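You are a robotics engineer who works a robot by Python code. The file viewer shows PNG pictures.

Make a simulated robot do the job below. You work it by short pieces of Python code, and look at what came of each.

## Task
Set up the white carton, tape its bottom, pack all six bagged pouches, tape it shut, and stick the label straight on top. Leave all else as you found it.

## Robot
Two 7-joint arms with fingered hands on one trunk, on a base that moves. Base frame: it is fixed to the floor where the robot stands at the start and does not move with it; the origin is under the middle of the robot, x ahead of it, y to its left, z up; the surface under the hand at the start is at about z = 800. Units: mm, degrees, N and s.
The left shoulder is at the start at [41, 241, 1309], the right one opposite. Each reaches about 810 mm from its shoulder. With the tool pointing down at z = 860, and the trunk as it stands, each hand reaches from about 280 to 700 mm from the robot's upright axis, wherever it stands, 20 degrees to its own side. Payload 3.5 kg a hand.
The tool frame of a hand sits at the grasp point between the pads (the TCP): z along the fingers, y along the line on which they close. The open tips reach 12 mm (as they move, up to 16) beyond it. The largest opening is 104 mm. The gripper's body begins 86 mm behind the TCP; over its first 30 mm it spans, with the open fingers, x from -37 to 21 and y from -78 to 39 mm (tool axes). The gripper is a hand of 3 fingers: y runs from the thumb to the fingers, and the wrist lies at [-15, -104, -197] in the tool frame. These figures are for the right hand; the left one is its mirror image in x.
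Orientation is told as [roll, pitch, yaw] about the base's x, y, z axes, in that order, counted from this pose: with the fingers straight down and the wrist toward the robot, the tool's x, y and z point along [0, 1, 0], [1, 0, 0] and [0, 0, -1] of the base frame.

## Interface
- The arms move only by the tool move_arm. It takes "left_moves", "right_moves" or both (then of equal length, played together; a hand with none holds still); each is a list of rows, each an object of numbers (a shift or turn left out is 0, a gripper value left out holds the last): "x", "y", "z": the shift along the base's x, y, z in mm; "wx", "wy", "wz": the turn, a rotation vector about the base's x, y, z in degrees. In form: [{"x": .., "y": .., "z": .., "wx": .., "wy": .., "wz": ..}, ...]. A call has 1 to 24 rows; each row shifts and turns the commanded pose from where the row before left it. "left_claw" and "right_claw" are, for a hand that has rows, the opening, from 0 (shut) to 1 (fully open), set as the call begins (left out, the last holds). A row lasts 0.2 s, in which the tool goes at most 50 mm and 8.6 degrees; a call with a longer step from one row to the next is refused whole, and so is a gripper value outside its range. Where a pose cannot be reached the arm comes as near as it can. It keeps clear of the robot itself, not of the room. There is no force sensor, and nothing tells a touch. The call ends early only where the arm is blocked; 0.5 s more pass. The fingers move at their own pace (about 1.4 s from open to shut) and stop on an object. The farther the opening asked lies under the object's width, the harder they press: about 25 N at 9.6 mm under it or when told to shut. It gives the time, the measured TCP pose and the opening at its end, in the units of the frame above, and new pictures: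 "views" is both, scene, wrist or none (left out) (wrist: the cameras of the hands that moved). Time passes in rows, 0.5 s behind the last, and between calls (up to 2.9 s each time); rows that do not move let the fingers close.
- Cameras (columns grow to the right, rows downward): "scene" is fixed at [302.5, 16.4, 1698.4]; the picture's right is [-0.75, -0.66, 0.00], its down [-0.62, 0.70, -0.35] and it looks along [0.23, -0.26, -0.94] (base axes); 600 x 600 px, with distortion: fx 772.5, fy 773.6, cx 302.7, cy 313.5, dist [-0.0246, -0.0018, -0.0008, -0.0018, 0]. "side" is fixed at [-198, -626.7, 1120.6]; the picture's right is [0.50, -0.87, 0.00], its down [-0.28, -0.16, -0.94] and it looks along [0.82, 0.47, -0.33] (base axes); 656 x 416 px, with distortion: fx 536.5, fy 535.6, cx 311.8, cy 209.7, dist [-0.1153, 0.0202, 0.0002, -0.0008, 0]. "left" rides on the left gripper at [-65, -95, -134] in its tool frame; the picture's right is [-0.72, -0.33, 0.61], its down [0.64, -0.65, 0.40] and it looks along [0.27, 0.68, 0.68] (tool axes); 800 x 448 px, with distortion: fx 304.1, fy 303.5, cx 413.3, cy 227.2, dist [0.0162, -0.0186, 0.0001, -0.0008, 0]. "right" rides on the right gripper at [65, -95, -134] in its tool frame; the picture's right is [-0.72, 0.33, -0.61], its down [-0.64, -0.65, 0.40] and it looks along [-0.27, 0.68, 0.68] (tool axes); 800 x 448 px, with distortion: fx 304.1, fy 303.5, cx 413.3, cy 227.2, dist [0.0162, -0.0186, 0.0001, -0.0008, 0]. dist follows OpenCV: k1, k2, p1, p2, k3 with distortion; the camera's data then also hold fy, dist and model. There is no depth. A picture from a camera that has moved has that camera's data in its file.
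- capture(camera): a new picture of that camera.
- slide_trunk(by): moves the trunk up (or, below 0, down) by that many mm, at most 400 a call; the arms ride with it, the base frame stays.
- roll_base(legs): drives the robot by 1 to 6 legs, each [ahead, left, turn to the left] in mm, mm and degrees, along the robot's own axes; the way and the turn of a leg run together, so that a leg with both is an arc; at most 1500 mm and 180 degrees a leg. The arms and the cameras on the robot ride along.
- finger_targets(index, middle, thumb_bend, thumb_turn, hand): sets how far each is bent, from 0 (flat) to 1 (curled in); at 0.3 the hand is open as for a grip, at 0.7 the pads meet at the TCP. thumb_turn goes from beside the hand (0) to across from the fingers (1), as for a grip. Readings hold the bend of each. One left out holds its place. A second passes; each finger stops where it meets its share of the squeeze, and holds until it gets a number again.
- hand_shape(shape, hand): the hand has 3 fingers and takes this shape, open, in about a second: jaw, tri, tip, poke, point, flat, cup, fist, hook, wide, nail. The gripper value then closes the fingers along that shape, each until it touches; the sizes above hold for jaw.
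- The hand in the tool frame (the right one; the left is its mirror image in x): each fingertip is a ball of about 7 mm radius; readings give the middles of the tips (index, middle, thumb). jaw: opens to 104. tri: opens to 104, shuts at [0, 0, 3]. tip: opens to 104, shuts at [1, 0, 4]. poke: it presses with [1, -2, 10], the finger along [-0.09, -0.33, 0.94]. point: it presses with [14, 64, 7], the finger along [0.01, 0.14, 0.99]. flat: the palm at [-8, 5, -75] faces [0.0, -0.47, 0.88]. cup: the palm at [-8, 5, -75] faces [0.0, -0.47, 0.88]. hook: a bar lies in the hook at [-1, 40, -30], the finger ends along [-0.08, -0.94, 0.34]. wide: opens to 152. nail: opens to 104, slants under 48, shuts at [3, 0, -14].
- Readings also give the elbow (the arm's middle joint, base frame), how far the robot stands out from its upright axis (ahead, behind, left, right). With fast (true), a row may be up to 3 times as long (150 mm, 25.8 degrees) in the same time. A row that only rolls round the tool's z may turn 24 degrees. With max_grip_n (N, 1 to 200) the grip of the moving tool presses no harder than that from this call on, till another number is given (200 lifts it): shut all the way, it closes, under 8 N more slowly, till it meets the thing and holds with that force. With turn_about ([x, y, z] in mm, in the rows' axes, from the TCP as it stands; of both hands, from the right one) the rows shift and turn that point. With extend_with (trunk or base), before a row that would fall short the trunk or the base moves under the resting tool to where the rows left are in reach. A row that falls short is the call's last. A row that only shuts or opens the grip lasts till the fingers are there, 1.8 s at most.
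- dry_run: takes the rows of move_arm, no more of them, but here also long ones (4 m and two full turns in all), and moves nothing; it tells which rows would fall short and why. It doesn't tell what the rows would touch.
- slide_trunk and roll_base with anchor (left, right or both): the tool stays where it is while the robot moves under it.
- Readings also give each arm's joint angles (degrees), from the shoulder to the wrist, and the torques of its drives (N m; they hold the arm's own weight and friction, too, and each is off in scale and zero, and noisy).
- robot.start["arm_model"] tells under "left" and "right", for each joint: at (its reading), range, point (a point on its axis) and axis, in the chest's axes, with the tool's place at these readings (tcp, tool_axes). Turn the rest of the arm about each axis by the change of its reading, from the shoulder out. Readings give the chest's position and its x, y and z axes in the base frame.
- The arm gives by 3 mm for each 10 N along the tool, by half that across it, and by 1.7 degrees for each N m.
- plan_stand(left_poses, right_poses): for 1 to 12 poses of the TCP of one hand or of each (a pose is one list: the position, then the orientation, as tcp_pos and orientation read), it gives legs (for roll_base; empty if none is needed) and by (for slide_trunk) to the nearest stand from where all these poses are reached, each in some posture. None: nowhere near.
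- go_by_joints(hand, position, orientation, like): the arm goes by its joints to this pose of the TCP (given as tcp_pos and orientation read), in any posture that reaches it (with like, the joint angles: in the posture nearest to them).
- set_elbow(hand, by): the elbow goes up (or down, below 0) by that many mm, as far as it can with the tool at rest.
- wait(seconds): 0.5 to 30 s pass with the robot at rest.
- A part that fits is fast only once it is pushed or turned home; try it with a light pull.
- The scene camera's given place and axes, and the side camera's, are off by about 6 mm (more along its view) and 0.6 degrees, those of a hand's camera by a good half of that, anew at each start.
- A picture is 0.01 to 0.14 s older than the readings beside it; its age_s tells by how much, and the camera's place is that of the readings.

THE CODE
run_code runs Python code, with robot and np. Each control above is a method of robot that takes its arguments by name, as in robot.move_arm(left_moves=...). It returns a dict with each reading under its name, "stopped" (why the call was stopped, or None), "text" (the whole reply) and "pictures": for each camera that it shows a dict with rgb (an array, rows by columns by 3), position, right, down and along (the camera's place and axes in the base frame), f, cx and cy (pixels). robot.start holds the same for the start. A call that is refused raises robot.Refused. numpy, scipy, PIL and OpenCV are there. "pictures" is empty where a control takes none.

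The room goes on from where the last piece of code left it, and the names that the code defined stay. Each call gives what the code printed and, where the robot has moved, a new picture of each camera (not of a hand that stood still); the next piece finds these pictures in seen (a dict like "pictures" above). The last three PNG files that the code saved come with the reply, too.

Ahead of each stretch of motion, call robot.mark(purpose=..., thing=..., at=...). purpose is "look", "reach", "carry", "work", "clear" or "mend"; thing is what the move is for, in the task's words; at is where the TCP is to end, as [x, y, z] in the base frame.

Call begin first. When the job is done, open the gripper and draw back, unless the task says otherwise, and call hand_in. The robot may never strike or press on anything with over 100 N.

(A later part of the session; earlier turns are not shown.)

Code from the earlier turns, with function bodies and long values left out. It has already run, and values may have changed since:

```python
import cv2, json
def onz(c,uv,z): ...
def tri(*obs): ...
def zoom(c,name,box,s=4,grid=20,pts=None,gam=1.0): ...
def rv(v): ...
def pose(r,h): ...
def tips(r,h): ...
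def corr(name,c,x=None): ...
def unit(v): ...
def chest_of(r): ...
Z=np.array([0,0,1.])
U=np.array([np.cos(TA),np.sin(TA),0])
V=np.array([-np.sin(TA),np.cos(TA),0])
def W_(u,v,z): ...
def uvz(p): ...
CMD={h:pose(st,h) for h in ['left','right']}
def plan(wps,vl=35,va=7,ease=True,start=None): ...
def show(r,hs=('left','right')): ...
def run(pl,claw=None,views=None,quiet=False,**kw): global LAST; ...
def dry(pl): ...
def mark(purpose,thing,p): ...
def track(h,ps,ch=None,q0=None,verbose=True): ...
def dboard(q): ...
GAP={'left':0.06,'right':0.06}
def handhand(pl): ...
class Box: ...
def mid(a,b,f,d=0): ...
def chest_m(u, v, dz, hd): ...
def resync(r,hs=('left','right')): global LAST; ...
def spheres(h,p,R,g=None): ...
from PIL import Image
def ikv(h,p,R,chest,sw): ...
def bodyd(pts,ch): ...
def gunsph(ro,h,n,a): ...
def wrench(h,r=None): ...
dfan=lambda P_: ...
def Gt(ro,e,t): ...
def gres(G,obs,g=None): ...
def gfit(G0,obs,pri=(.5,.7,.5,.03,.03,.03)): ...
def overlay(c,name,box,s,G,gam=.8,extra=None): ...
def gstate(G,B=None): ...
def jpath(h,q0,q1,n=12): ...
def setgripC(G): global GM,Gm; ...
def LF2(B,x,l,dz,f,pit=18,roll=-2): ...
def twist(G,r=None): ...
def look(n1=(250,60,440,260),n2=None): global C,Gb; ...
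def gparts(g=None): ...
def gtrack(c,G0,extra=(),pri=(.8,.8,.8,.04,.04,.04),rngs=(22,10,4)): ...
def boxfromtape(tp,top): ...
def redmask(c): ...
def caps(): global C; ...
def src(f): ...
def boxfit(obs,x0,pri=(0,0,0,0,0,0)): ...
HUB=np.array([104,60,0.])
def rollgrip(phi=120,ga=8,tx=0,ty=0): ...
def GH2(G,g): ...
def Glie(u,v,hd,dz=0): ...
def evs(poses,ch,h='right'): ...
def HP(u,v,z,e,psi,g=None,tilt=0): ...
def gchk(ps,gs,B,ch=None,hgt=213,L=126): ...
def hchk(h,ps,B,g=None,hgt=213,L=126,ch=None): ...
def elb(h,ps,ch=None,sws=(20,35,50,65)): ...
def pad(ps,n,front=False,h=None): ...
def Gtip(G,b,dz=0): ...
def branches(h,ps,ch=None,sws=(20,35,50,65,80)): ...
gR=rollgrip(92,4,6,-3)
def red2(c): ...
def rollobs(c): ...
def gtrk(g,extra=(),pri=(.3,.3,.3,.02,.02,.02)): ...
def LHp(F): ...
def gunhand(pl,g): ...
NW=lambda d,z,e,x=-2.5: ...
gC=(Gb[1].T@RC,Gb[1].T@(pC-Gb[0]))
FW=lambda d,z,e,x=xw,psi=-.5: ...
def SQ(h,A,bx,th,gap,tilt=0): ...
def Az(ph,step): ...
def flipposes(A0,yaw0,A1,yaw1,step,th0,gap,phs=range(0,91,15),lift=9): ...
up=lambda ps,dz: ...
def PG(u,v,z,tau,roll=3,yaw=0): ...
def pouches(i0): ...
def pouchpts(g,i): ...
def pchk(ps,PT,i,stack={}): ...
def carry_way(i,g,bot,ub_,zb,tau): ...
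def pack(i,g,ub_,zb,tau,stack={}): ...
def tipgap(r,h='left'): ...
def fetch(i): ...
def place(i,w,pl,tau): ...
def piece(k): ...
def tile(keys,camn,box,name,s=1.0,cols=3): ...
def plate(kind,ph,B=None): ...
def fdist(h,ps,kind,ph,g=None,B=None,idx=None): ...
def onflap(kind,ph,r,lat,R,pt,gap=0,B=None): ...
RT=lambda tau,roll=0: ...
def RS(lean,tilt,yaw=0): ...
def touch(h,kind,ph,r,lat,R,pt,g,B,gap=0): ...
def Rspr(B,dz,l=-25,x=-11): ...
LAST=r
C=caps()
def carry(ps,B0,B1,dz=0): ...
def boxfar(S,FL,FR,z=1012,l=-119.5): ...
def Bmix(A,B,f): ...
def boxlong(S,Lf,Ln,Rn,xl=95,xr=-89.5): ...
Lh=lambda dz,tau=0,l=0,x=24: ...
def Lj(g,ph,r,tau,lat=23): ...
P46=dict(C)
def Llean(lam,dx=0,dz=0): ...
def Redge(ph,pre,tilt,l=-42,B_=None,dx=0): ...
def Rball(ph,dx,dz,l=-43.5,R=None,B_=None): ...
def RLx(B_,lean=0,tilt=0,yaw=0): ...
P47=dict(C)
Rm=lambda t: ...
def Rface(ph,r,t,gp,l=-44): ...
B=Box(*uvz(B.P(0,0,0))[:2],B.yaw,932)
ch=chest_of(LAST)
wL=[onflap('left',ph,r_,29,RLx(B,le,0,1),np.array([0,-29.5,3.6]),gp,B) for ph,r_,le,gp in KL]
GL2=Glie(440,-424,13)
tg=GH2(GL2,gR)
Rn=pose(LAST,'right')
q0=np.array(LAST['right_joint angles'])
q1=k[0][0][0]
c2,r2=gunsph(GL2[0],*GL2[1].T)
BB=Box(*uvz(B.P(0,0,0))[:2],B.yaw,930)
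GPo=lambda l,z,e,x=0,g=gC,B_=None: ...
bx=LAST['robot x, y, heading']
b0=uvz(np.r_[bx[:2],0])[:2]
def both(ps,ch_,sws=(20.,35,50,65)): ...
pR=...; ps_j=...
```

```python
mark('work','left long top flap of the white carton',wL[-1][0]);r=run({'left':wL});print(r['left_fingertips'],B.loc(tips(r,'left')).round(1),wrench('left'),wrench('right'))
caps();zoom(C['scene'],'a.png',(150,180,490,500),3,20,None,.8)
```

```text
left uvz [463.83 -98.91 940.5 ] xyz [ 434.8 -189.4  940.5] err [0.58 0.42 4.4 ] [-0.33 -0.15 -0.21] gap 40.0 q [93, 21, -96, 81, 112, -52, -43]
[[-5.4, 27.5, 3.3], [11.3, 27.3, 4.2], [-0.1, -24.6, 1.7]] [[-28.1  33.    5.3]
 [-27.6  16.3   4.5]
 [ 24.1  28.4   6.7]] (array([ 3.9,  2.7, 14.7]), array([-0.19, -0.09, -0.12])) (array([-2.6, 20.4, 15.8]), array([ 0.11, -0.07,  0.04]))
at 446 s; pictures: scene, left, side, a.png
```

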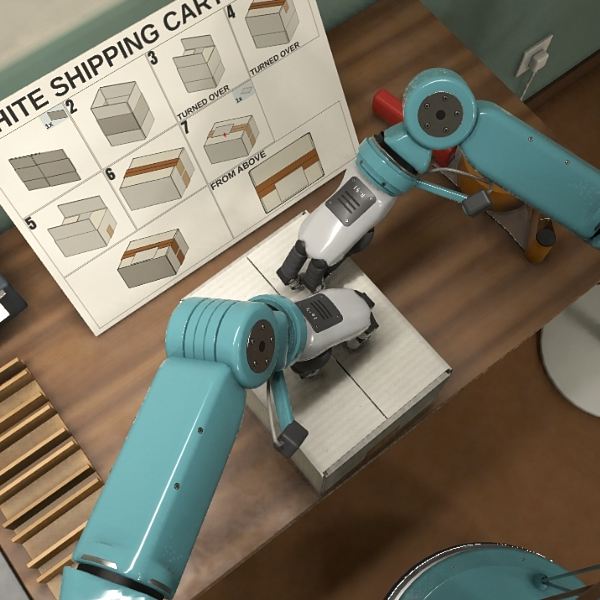

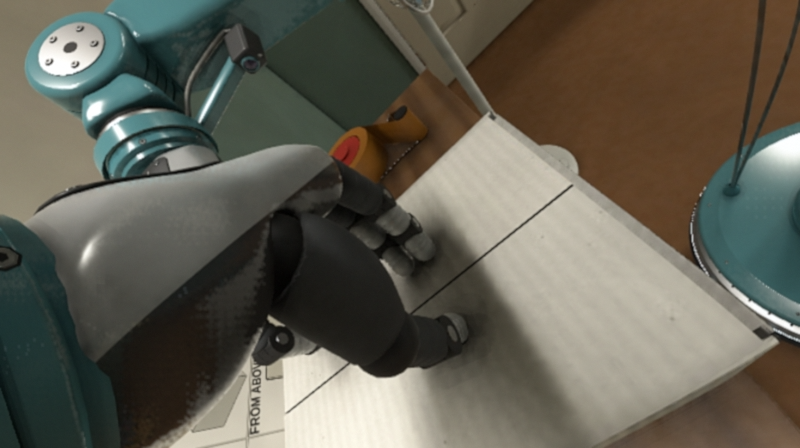

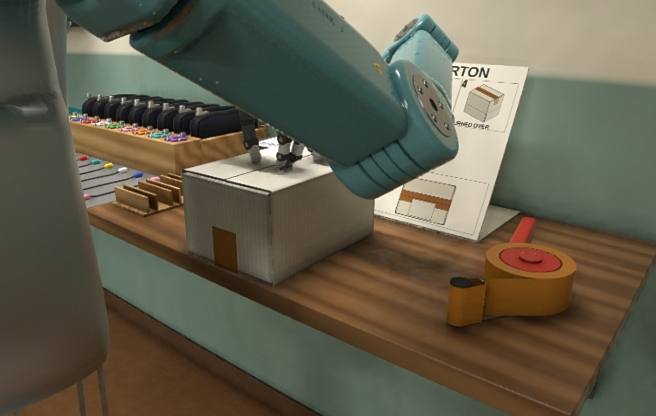

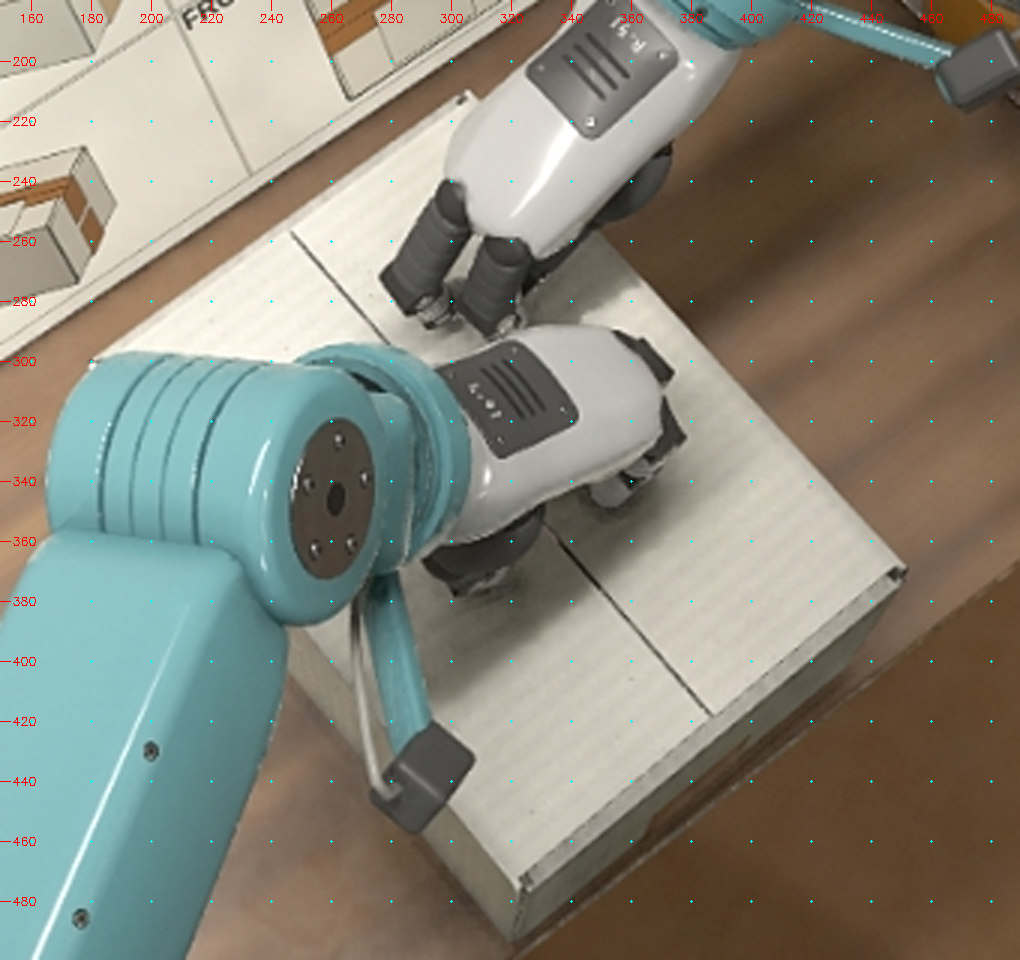

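```python
hub=GL2[0]+GL2[1]@HUB;Gx=Glie(0,0,12.4);ro=uvz(hub-Gx[1]@HUB);GL2=Glie(ro[0],ro[1],12.4);tg=GH2(GL2,gR);print(ro,uvz(tg[0]))
f=lambda R,a: rv(-V*10*a)@rv(U*5*a)@R
pre=(tg[0]+Z*52-U*4,f(tg[1],.8))
wR=[(Rn[0]+Z*30-V*4,Rn[1]),(W_(535,-205,990),f(ps_j[1][1],.4)),(W_(538,-290,975),f(ps_j[2][1],.8)),(W_(543,-370,945),f(ps_j[3][1],1)),(W_(548,-432,915),f(ps_j[4][1],1)),pre]
pl=plan({'right':wR},vl=40,va=8.4);print(len(pl['right']));track('right',pl['right'][1::2]+[pre,tg])
c2,r2=gunsph(GL2[0],*GL2[1].T);print([round((np.linalg.norm(spheres('right',*p,1.4)[0][:,None]-c2[None],axis=-1)-spheres('right',*p,1.4)[1][:,None]-r2[None]).min()) for p in pl['right'][-8:]])
mark('reach','tape gun',tg[0]);r=run(pl,claw={'right':1},max_grip_n=200);print(r['right_fingertips'],r['right_bend'],dfan(np.array(r['right_elbow'])),wrench('left'),B.loc(tips(r,'left')).round(1))
caps();overlay(C['right'],'a.png',(200,100,700,448),2,GL2,.8)
```

```text
[ 440.37 -422.8   828.  ] [ 555.59 -458.82  834.09]
24
right [(35, 31, 10), (40, 29, 19), (40, 24, 15), (45, 25, 15), (50, 26, 14), (50, 24, 13), (55, 24, 15), (55, 23, 14), (55, 19, 14), (55, 16, 15), (55, 11, 15), (55, 7, 11), (55, 7, 0), (55, 10, 14)] [  50.   33.  -46.   80.   10. -105.  110.]
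[45, 39, 37, 38, 36, 36, 36, 36]
right uvz [ 551.28 -458.5   883.1 ] xyz [ 448.8 -559.2  883.1] err [-0.24  0.38 -2.99] [-0.06 -0.21 -0.01] gap 151.9 q [42, 32, -30, 95, 2, -108, 105]
[[5.9, 82.1, -15.7], [-11.4, 82.6, -12.9], [0.2, -83.6, -15.1]] [0.14, 0.16, 0.0, 1.0] 154.91968595848905 (array([-2.8, -3.9, 17.3]), array([-0.14, -0.1 , -0.  ])) [[-30.9  34.2   5. ]
 [-28.8  17.    5.2]
 [ 28.4  29.5   6. ]]
at 451 s; pictures: scene, right, left, side, a.png
```

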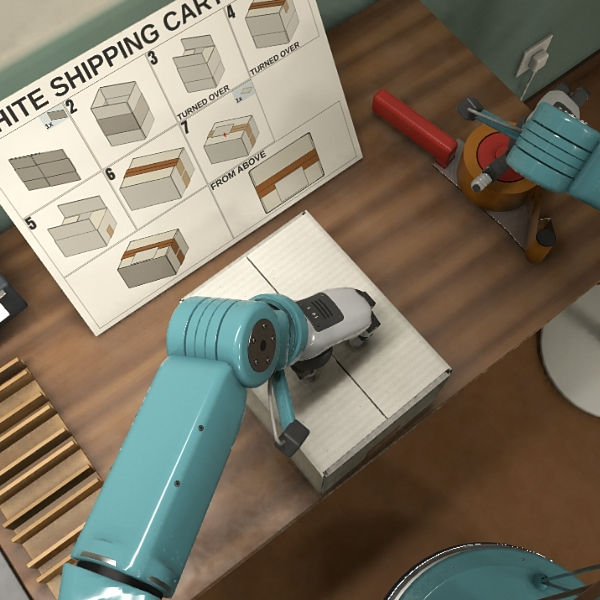

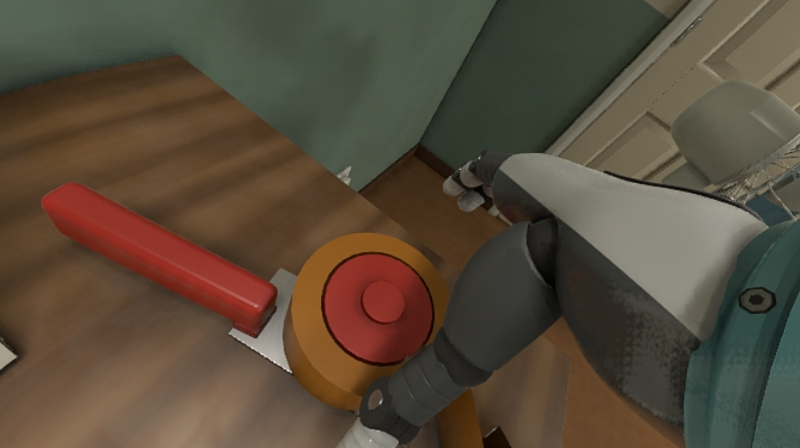

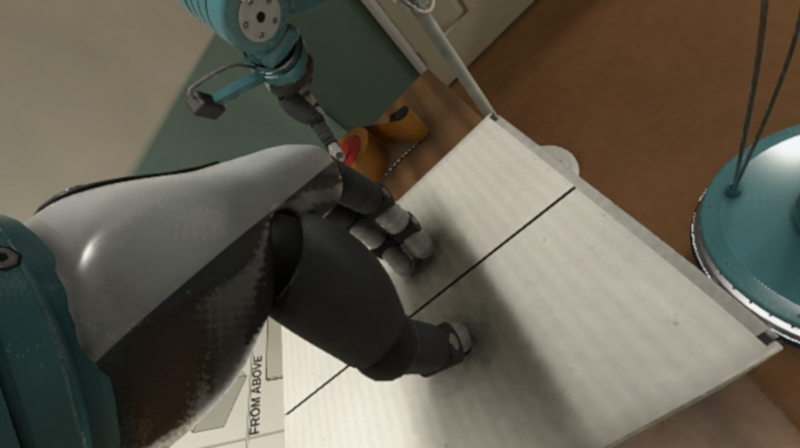

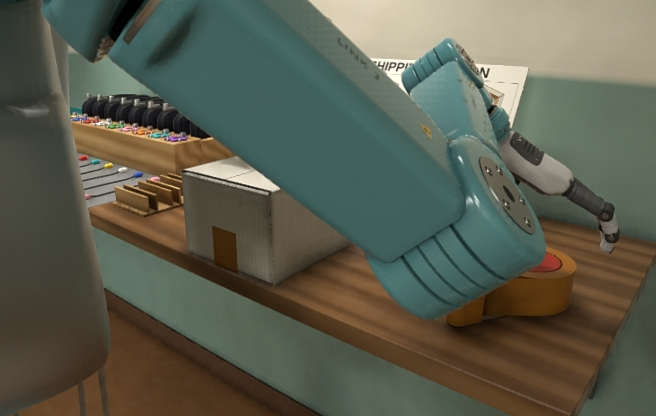

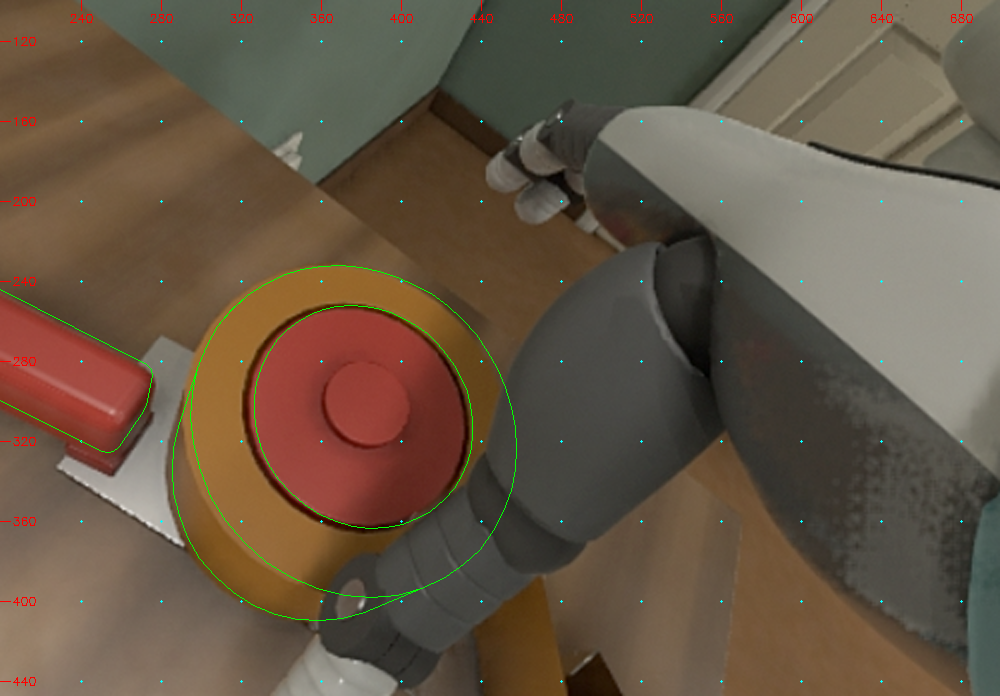

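```python
GL2=(GL2[0]+GL2[1][:,0]*1.5,GL2[1]);tg=GH2(GL2,gR)
r=run(plan({'right':[tg]},vl=17,va=4,ease=False),quiet=True)
r=run({'right':[CMD['right']]},claw={'right':0});print(r['right_fingertips'],r['right_bend'])
print(((tips(r,'right')-GL2[0])@GL2[1]-HUB).round(1))
caps();Gb,gA=gtrk(gR);print(uvz(Gb[0]),gA)
S=C['scene'];zoom(S,'a.png',(170,190,330,320),6,10,None,.9);zoom(S,'b.png',(300,350,470,510),6,10,None,.9)
```

```text
right uvz [ 556.96 -457.34  833.3 ] xyz [ 454.6 -559.2  833.3] err [ 0.14  1.15 -0.79] [ 0.17 -0.5   0.34] gap 110.9 q [45, 27, -34, 80, 0, -105, 103]
[[5.7, 60.7, 1.0], [-11.4, 56.8, 4.2], [0.2, -59.5, 0.2]] [0.31, 0.32, 0.38, 0.97]
[[  4.6  59.6   7.9]
 [-11.9  55.4   2.6]
 [  3.2 -60.6   2.2]]
gun shift [  1.1  21.2 -19.3 -20.4  10.7   4.7] rms 1.68 [('handle', 44), ('hub', 28)]
[ 450.63 -457.55  768.39] (array([[ 0.99, -0.14, -0.07],
       [ 0.12,  0.95, -0.29],
       [-0.11, -0.28, -0.95]]), array([110.33,  49.06,  30.65]))
at 455 s; pictures: scene, right, side, a.png, b.png
```

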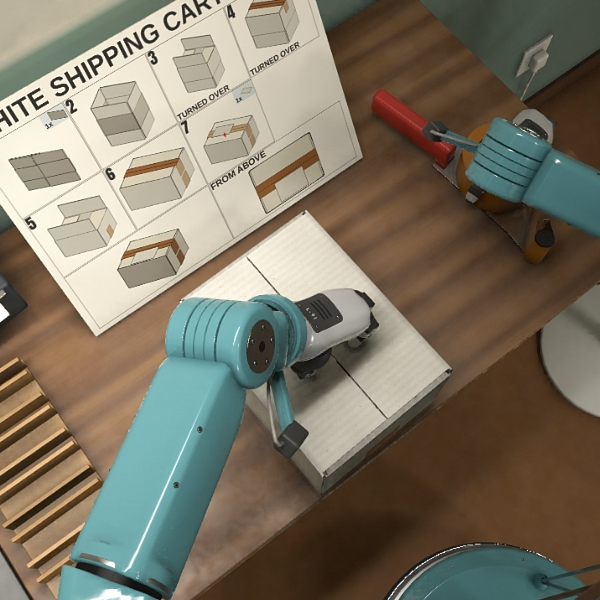

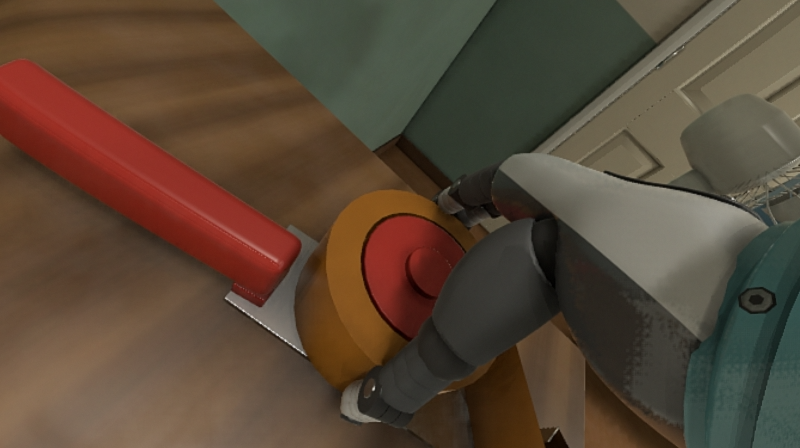

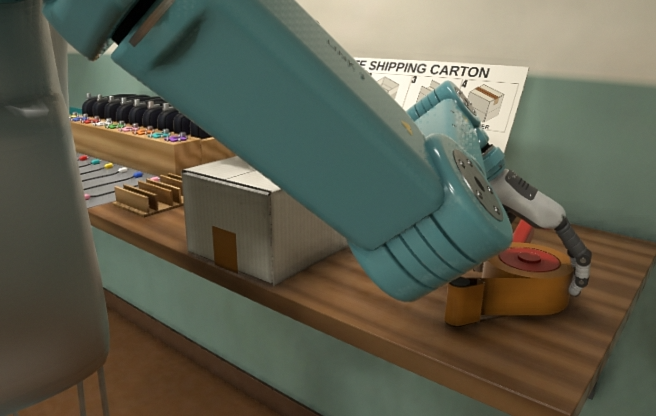

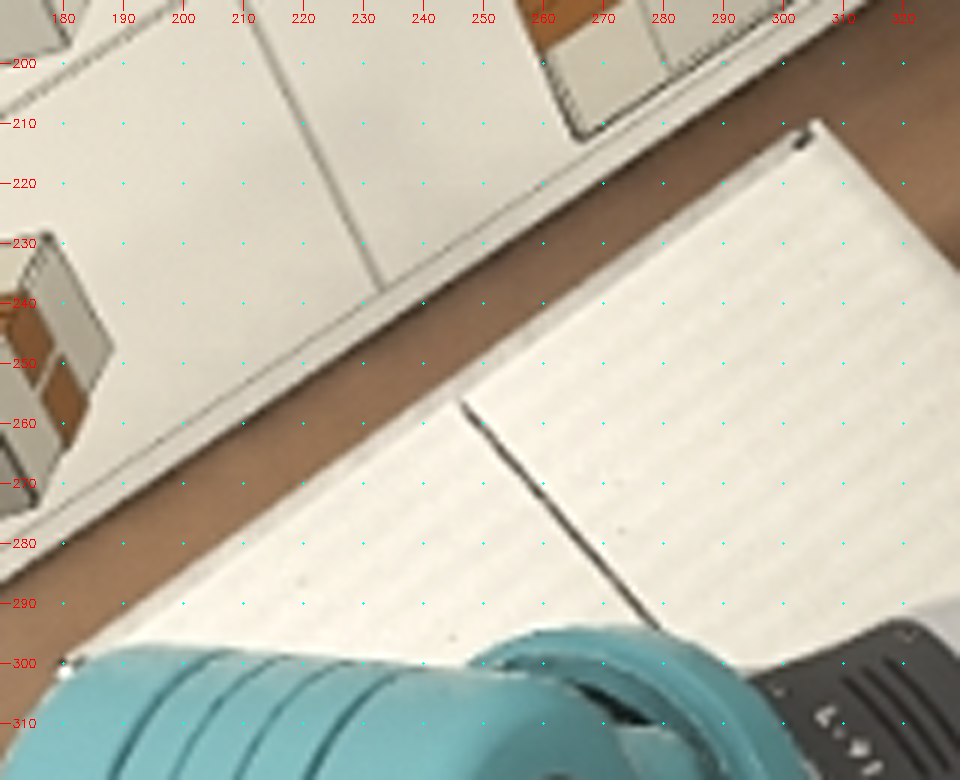

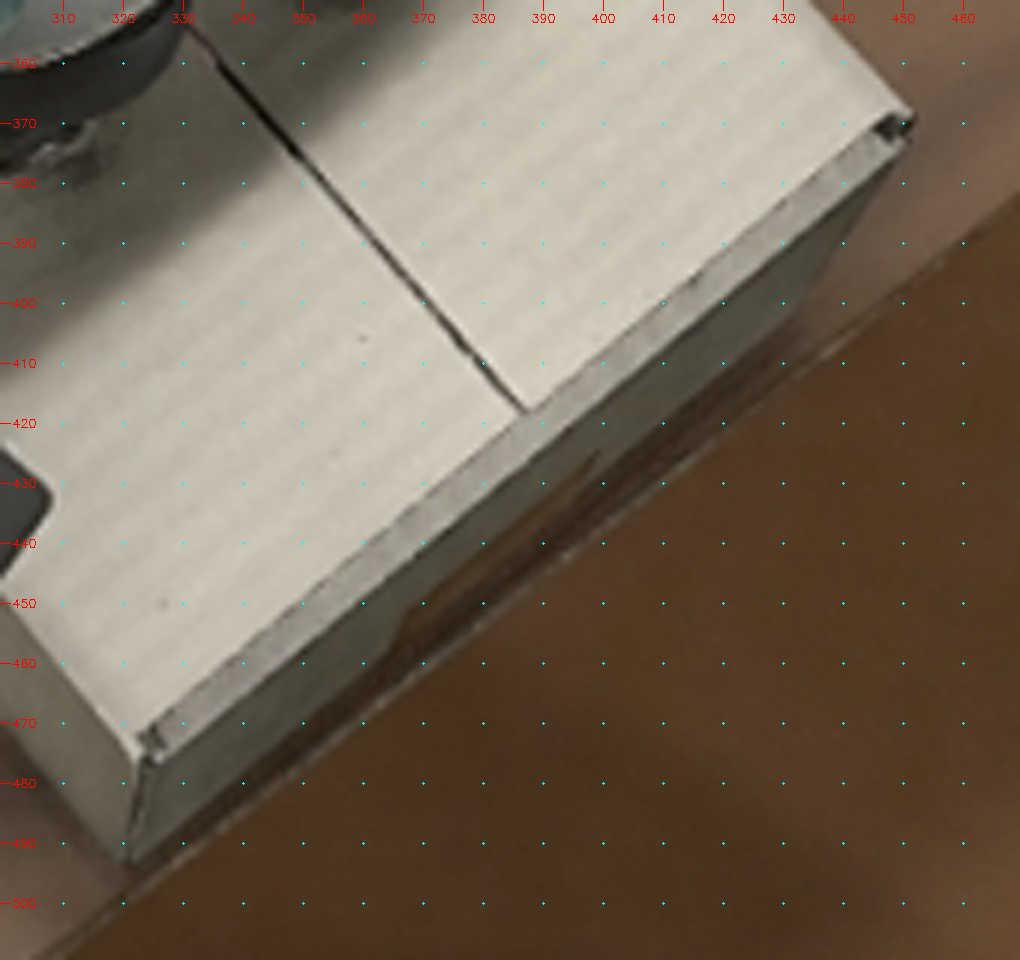

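```python
S=C['scene'];P48=dict(C)
sf,sn=onz(S,(246.3,256.3),930.5),onz(S,(387.3,418.5),930.5);yy=unit(sn-sf);cc=uvz((sf+sn)/2);BB=Box(cc[0],cc[1],np.degrees(np.arctan2(yy[1],yy[0]))-90,930.5);print(cc.round(1),BB.yaw,np.linalg.norm(sn-sf))
print('corners',[BB.loc(onz(S,q,z)).round(1).tolist() for q,z in (((305.5,209.3),930),((179,301.5),930),((452,369.5),930),((322.5,478),930),((244,253.3),927),((390.5,423),927),((321.5,493),801))])
for a,b in (((246.3,256.3),(286.5,414.5)),((387.3,418.5),(574.5,187.5))):
    pass
cl=corr('left',robot.capture(camera='left')['pictures']['left']);print([ (BB.loc(tri((S,a),(cl,b))[0]).round(1),tri((S,a),(cl,b))[1].round(1)) for a,b in (((246.3,256.3),(286.5,414.5)),((387.3,418.5),(574.5,187.5)))])
overlay(C['right'],'a.png',(0,40,620,448),1.8,GL2,.7)
ob=rollobs(C['right']);im=C['right']['rgb'].copy()
for o in ob:
    for q in o[2]: cv2.circle(im,(int(q[0]),int(q[1])),2,(0,255,0),-1)
Image.fromarray(im).save('b.png')
```

```text
[491.2 -99.2 930.5] 81.01306269374317 233.22255680265891
corners [[-87.4, -120.5, -0.5], [88.5, -120.4, -0.5], [-87.0, 120.6, -0.5], [89.4, 120.7, -0.5], [-1.1, -122.5, -3.5], [-0.3, 121.8, -3.5], [85.6, 121.3, -129.5]]
[(array([   0.5, -117. ,   -0.4]), array([0.6, 0.6])), (array([ -1.7, 115.6,  -5.9]), array([0.5, 0.5]))]
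at 455 s; pictures: a.png, b.png
```

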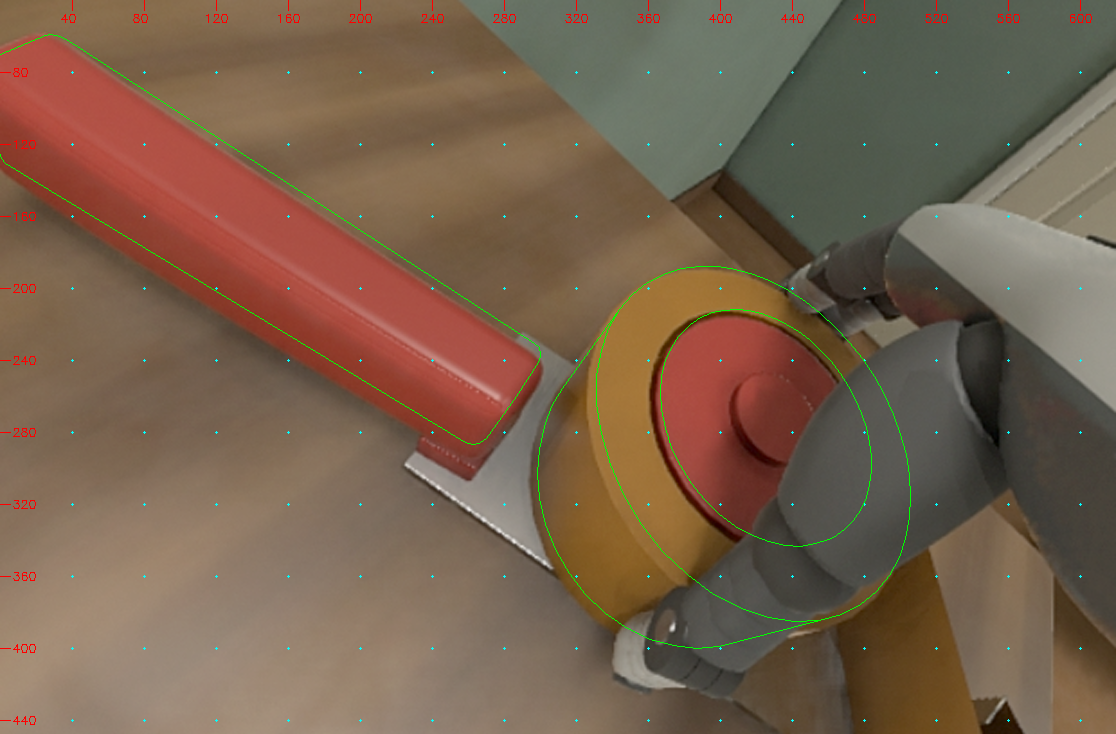

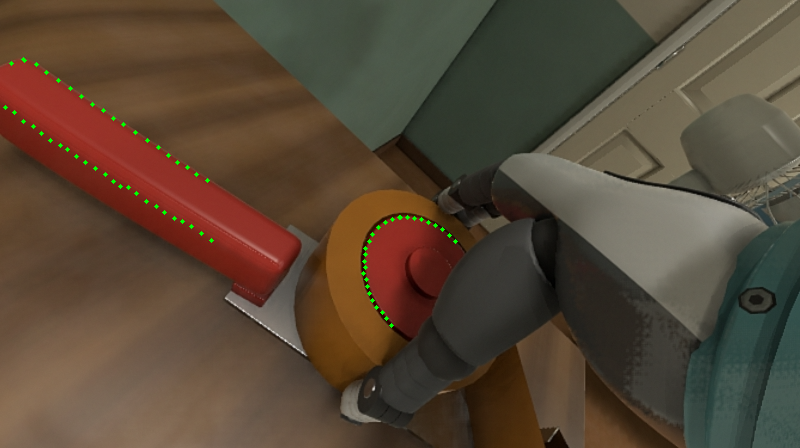

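```python
BB=Box(491.2,-99.2,81.0,930);ch=chest_of(LAST)
Gl=(GL2[0]-GL2[1][:,1]*2+GL2[1][:,0]*1,GL2[1]);p,R=pose(LAST,'right');gA=(Gl[1].T@R,Gl[1].T@(p-Gl[0]));print(gA[1])
FW=lambda d,z,e,x=0,g=None: GH2(Gt(BB.P(x,-122-12-d,z),e,BB.y),g or gA)
for e in (86,88,90,93):
    ps=[FW(8,-56,e),FW(0,-58,e),FW(0,-30,e+3),FW(0,0,e+6)];print(e,evs(ps,ch));gchk(ps,[gA],BB,hgt=129,L=122);hchk('right',ps,BB,1,hgt=129,L=122)
q0=np.array(LAST['right_joint angles']);k=ikv('right',*FW(8,20,90,-20),ch,np.array([30.]));print(k[0].round());q1=k[0][0][0]
ps_j,el=jpath('right',q0,q1,6);print([uvz(p).round().astype(int).tolist() for p,R in ps_j],dfan(el).round());gchk(ps_j,[gA],BB,hgt=129,L=122)
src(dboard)
```

```text
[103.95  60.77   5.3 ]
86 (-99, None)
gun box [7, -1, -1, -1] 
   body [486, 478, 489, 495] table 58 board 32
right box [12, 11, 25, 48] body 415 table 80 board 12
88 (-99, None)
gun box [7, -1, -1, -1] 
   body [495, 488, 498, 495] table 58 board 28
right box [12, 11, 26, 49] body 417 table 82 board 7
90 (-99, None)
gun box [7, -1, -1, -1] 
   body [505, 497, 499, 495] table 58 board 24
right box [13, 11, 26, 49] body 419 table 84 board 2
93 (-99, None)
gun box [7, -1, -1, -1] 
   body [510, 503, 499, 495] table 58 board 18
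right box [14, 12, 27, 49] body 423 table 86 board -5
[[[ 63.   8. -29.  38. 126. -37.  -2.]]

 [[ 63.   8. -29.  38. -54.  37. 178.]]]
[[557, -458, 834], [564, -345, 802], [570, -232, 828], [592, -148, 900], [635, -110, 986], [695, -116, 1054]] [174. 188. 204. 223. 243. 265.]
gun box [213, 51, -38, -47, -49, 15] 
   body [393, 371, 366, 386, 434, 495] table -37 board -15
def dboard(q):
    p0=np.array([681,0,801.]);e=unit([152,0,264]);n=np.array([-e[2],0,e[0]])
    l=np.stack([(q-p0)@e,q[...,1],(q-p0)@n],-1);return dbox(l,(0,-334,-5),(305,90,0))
at 455 s; pictures: none, as the robot has not moved
```

```python
B0=BB
for du in (16,24,32):
  cc=uvz(B0.P(0,du,0));BB=Box(cc[0],cc[1],81,930)
  for e in (89,93):
    ps=[FW(8,-56,e),FW(-9,-58,e),FW(0,-30,e+3),FW(0,0,e+6)];print(du,e,evs(ps,ch),[both(p,ch)[0][0] for p in ps[:1]],end=' ');hchk('right',ps,BB,1,hgt=129,L=122)
BB=B0
for dz in (-130,-150,-170):
    c_=chest_m(*b0,dz,-6.4);cc=uvz(B0.P(0,20,0));BB=Box(cc[0],cc[1],81,930);print(dz,evs([FW(8,-56,90),FW(-9,-58,90),FW(0,0,98)],c_))
BB=B0;print(LAST['trunk travel left (down, up)'])
```

```text
16 89 (-3, [-3, 8, 9, 16]) [[64, 0, -21, 16, 134, -46, -26]] right box [13, 11, 26, 49] body 395 table 83 board 19
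Traceback (most recent call last):
  File "code317", line 5, in <module>
    ps=[FW(8,-56,e),FW(-9,-58,e),FW(0,-30,e+3),FW(0,0,e+6)];print(du,e,evs(ps,ch),[both(p,ch)[0][0] for p in ps[:1]],end=' ');hchk('right',ps,BB,1,hgt=129,L=122)
                                                                                   ~~~~^^^^^^
  File "code309", line 7, in both
    j=int(np.argmax(k[1][b]));o.append((k[0][b][j].round().astype(int).tolist(),int(k[1][b][j]),sws[j]))
                    ~^^^
TypeError: 'NoneType' object is not subscriptable
at 455 s; pictures: none, as the robot has not moved
```

```python
cc=uvz(B0.P(0,18,0));BB=Box(cc[0],cc[1],81,930);print(cc)
NW=lambda d,z,e,x=0,g=None: GH2(Gt(BB.P(x,122+12+d,z),e,BB.y),g or gA)
TP=lambda l,d,e,x=0,g=None: GH2(Gt(BB.P(x,l,12+d),e,BB.y),g or gA)
far=[FW(8,-56,90),FW(-9,-58,91),FW(-6,0,98),TP(-110,-8,100),TP(-50,-8,100)]
Lh0=(CMD['left'][0]+BB.y*18,CMD['left'][1])
for du in (0,20,40):
    print(du,[(dz,evs(far,chest_m(b0[0]+du,b0[1],dz,-6.4))[0],evs([Lh0],chest_m(b0[0]+du,b0[1],dz,-6.4),'left')[0]) for dz in (-105,-130,-155,-180)])
Ls=(BB.P(58,10,8),RLx(BB,20))
for e in (10,20,28):
  near=[TP(-50,-8,100),TP(40,-8,90),TP(120,-8,70),NW(-6,0,e+12),NW(-8,-58,e),NW(40,-60,e+30)]
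  for du in (-40,-70,-100,-130):
    o=[]
    for dz in (-60,-105,-155):
        c_=chest_m(b0[0]+du,b0[1],dz,-6.4);G=Gt(BB.P(0,134,-58),e,BB.y);c2,r2=gunsph(G[0],*G[1].T);o.append((dz,evs(near,c_)[0],round((bodyd(c2,c_)-r2).min()),evs([Ls],c_,'left')[0]))
    print(e,du,o)
  hchk('right',near,BB,1,hgt=129,L=122)
```

```text
[473.22 -99.99 930.  ]
0 [(-105, -2, 46), (-130, 11, 47), (-155, 24, 48), (-180, 36, 48)]
20 [(-105, 12, 48), (-130, 26, 48), (-155, 39, 46), (-180, 44, 45)]
40 [(-105, 26, 46), (-130, 40, 43), (-155, 43, 41), (-180, 39, 39)]
10 -40 [(-60, 20, -13, 37), (-105, 20, -21, 53), (-155, 18, -34, 57)]
10 -70 [(-60, 5, 17, 14), (-105, 20, 8, 32), (-155, 20, -4, 48)]
10 -100 [(-60, -99, 47, -99), (-105, 5, 38, 9), (-155, 20, 25, 25)]
10 -130 [(-60, -99, 77, -99), (-105, -99, 68, -99), (-155, 3, 55, 1)]
right box [52, 51, 51, 53, 52, 69] body 44 table 30 board 105
20 -40 [(-60, 26, 1, 37), (-105, 27, -9, 53), (-155, 18, -23, 57)]
20 -70 [(-60, 5, 31, 14), (-105, 27, 21, 32), (-155, 24, 7, 48)]
20 -100 [(-60, -99, 61, -99), (-105, 5, 51, 9), (-155, 26, 36, 25)]
20 -130 [(-60, -99, 90, -99), (-105, -99, 80, -99), (-155, 3, 66, 1)]
right box [52, 51, 51, 53, 48, 56] body 55 table 42 board 105
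28 -40 [(-60, 26, 18, 37), (-105, 28, 7, 53), (-155, 18, -8, 57)]
28 -70 [(-60, 5, 48, 14), (-105, 27, 37, 32), (-155, 24, 21, 48)]
28 -100 [(-60, -99, 77, -99), (-105, 5, 66, 9), (-155, 26, 51, 25)]
28 -130 [(-60, -99, 107, -99), (-105, -99, 96, -99), (-155, 3, 80, 1)]
right box [52, 51, 51, 53, 41, 46] body 66 table 50 board 105
at 455 s; pictures: none, as the robot has not moved
```

```python
Lc=CMD['left'];mark('carry','tape gun to the far end wall of the carton',FW(10,-40,90)[0])
r=robot.slide_trunk(by=-45,anchor='both');resync(r);show(r);ch=chest_of(r);print(ch[0],B0.loc(tips(r,'left')).round(1),r['right_fingertips'],dfan(np.array(r['right_elbow'])),uvz(np.array(r['right_elbow'])))
q0=np.array(LAST['right_joint angles']);w9=FW(16,22,90,-4);k=ikv('right',*w9,ch,np.array([32.]));print(k[0].round());q1=k[0][0][0]
ps_j,el=jpath('right',q0,q1,6);print([uvz(p).round().astype(int).tolist() for p,R in ps_j],dfan(el).round())
p0,R0r=CMD['right']
wR=[(p0+Z*26,R0r),(W_(556,-440,905),ps_j[1][1]),(W_(570,-390,975),ps_j[2][1]),(W_(598,-310,1035),ps_j[3][1]),(W_(640,-205,1068),ps_j[4][1]),w9]
pl=plan({'right':wR},vl=40,va=8.3);n=len(pl['right']);print(n)
gchk(pl['right'],[gA],BB,hgt=129,L=122);hchk('right',pl['right'],B0,1,hgt=129,L=122);track('right',pl['right'][1::2])
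GAP.update(left=.4,right=1);pp={'right':pl['right'],'left':[pose(LAST,'left')]*n};handhand(pp);gunhand(pp,gA)
```

```text
left uvz [463.24 -98.52 942.  ] xyz [ 434.3 -188.9  942. ] err [0. 0. 0.] [0. 0. 0.] gap 39.4 q [102, 23, -96, 87, 114, -53, -38]
right uvz [ 557.22 -457.6   833.6 ] xyz [ 454.8 -559.5  833.6] err [0. 0. 0.] [0. 0. 0.] gap 98.6 q [48, 30, -33, 90, 2, -113, 101]
[   0.3 -133.2 1159.7] [[-25.9  34.    7.5]
 [-25.2  17.9   8.2]
 [ 30.7  27.5   9. ]] [[5.9, 64.9, -1.2], [-10.7, 59.6, 4.0], [0.0, -58.8, 2.0]] 154.21261168314348 [ 266.47 -491.13  958.8 ]
[[[  61.   12.  -30.   59.  107.  -29.   23.]]

 [[  61.   12.  -30.   59.  -73.   29. -157.]]]
[[557, -458, 834], [582, -349, 808], [594, -237, 830], [610, -148, 895], [638, -102, 981], [684, -100, 1056]] [155. 169. 184. 201. 219. 239.]
19
gun box [215, 204, 186, 163, 140, 119, 106, 106, 119, 139, 140, 130, 118, 103, 69, 35, 23, 19, 23] 
   body [382, 382, 384, 385, 386, 389, 391, 394, 396, 397, 398, 400, 402, 406, 415, 427, 442, 457, 462] table 21 board 16
right box [142, 166, 180, 193, 197, 194, 190, 187, 185, 181, 172, 152, 135, 126, 128, 137, 131, 91, 69] body 333 table 39 board 50
right [(50, 0, 13), (50, 6, 15), (50, 13, 15), (45, 17, 12), (40, 22, 10), (35, 29, 8), (30, 40, 11), (25, 43, 15), (15, 29, 16)] [ 57.   7. -13.  64.  85. -43.  33.]
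hand-hand [150, 175, 200, 215, 224, 233, 224, 216, 208, 199, 189, 178, 163, 146, 131, 119, 114, 110, 109]
gun-left hand [274, 272, 266, 260, 241, 219, 198, 182, 172, 167, 166, 162, 151, 136, 113, 93, 94, 116, 118]
at 456 s; pictures: scene, right, side
```

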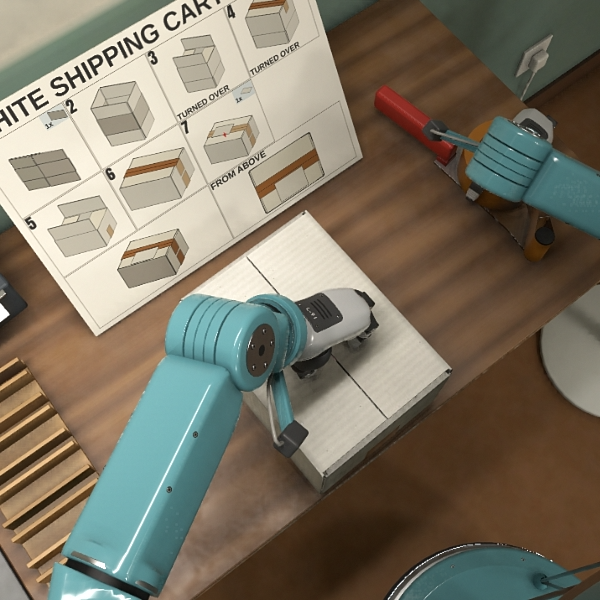

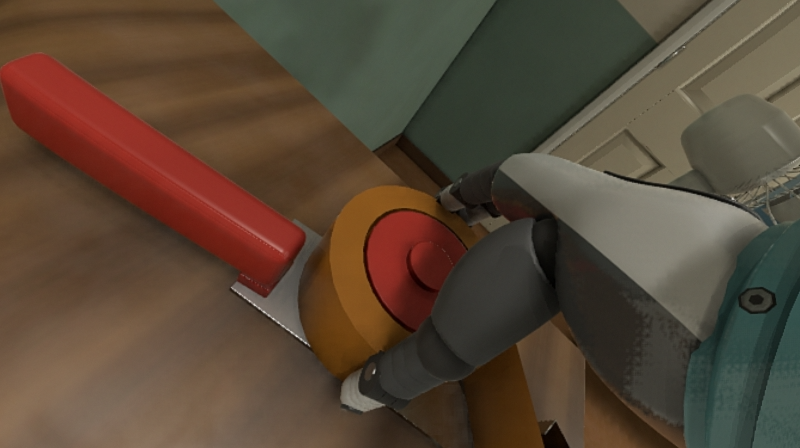

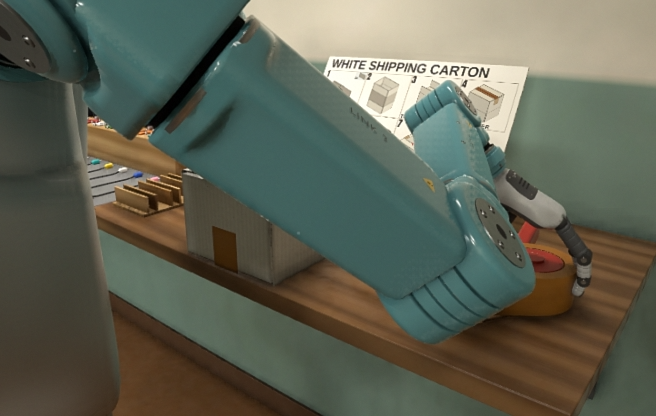

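```python
wR=[(p0+Z*26-U*3,mid(CMD['right'],ps_j[1],.22)[1]),(W_(546,-446,912),ps_j[1][1]),(W_(554,-402,988),ps_j[2][1]),(W_(586,-318,1046),ps_j[3][1]),(W_(636,-205,1072),ps_j[4][1]),w9]
pl=plan({'right':wR},vl=40,va=8.3);n=len(pl['right']);print(n)
gchk(pl['right'],[gA],BB,hgt=129,L=122);hchk('right',pl['right'],B0,1,hgt=129,L=122);track('right',pl['right'][:6])
Lm=CMD['left'];La=(np.r_[Lm[0][:2],935.5],Lc[1]);Lb=(La[0]+B0.y*21,Lc[1])
pl['left']=pad([mid(Lm,La,.5),La]+[mid(La,Lb,f) for f in (.1,.25,.42,.6,.78,.92,1)],n);d=dry(pl)
```

```text
19
gun box [209, 193, 172, 150, 129, 115, 113, 124, 145, 160, 150, 136, 120, 102, 67, 36, 24, 19, 23] 
   body [383, 382, 381, 380, 381, 383, 385, 387, 387, 387, 388, 392, 394, 400, 411, 424, 441, 457, 462] table 13 board 21
right box [151, 173, 190, 203, 202, 200, 200, 200, 199, 195, 175, 155, 138, 128, 130, 140, 133, 91, 69] body 333 table 35 board 50
right [(45, 1, 4), (45, 2, 8), (45, 3, 8), (45, 5, 8), (45, 7, 8), (45, 11, 8)] [  53.   47.  -22.   98.   48. -104.   77.]
every row is in reach
left fingertips at the last pose, as now bent (base frame): [[403.0, -212.0, 924.0], [420.0, -215.0, 925.0], [418.0, -158.0, 927.0]]
right fingertips at the last pose, as now bent (base frame): [[713.0, -250.0, 1058.0], [710.0, -242.0, 1042.0], [595.0, -221.0, 1058.0]]
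at 456 s; pictures: scene, side
```

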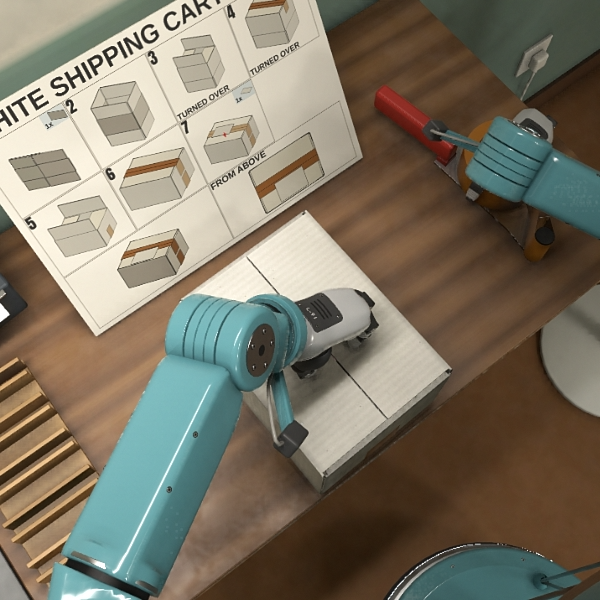

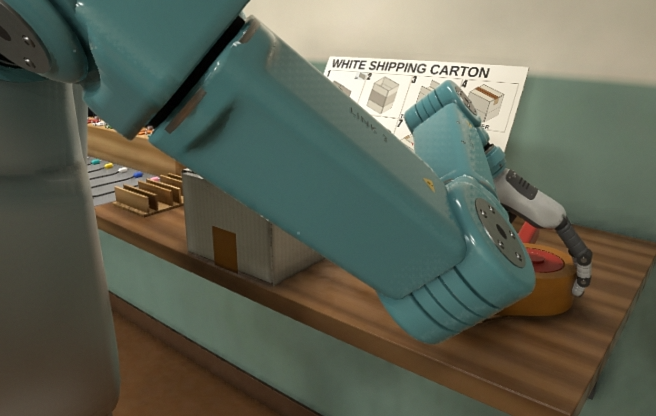

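```python
r=run(pl);print(r['right_fingertips'],wrench('left'),r['left_fingertips'])
caps();S=C['scene'];zoom(S,'a.png',(150,120,370,340),5,10,None,.9)
Gb,gB=gtrk(gA,(),pri=(.3,.3,.3,.05,.05,.05));gstate(Gb,BB);overlay(C['right'],'b.png',(0,40,620,448),1.8,Gb,.7);overlay(C['side'],'c.png',(280,0,480,200),4,Gb,.7)
```

```text
right uvz [ 683.04 -101.46 1054.  ] xyz [ 649.1 -235.6 1054. ] err [-1.4  -1.12 -1.95] [-0.35  0.28 -0.28] gap 99.4 q [57, 3, -12, 61, 86, -39, 28]
left uvz [ 445.17 -101.99  941.9 ] xyz [ 415.9 -188.7  941.9] err [ 2.34 -3.09  6.4 ] [-0.21 -0.07  0.09] gap 42.4 q [102, 25, -97, 92, 111, -51, -33]
[[6.0, 62.6, -0.4], [-10.7, 59.6, 4.0], [0.0, -56.7, 2.6]] (array([ 15.6, -20.6,  21.4]), array([-0.13, -0.04,  0.05])) [[-6.1, 27.9, 3.5], [10.2, 27.0, 4.0], [0.2, -29.2, 3.1]]
gun shift [-1.8  1.8 -1.2  3.5 -6.3 -1.2] rms 1.08 [('handle', 41), ('hub', 27)]
roller [ -19.7 -148.4   20.8] e 91.3 axis yaw/tilt [3.3 6.7]
at 461 s; pictures: scene, right, left, side, a.png, b.png, c.png
```

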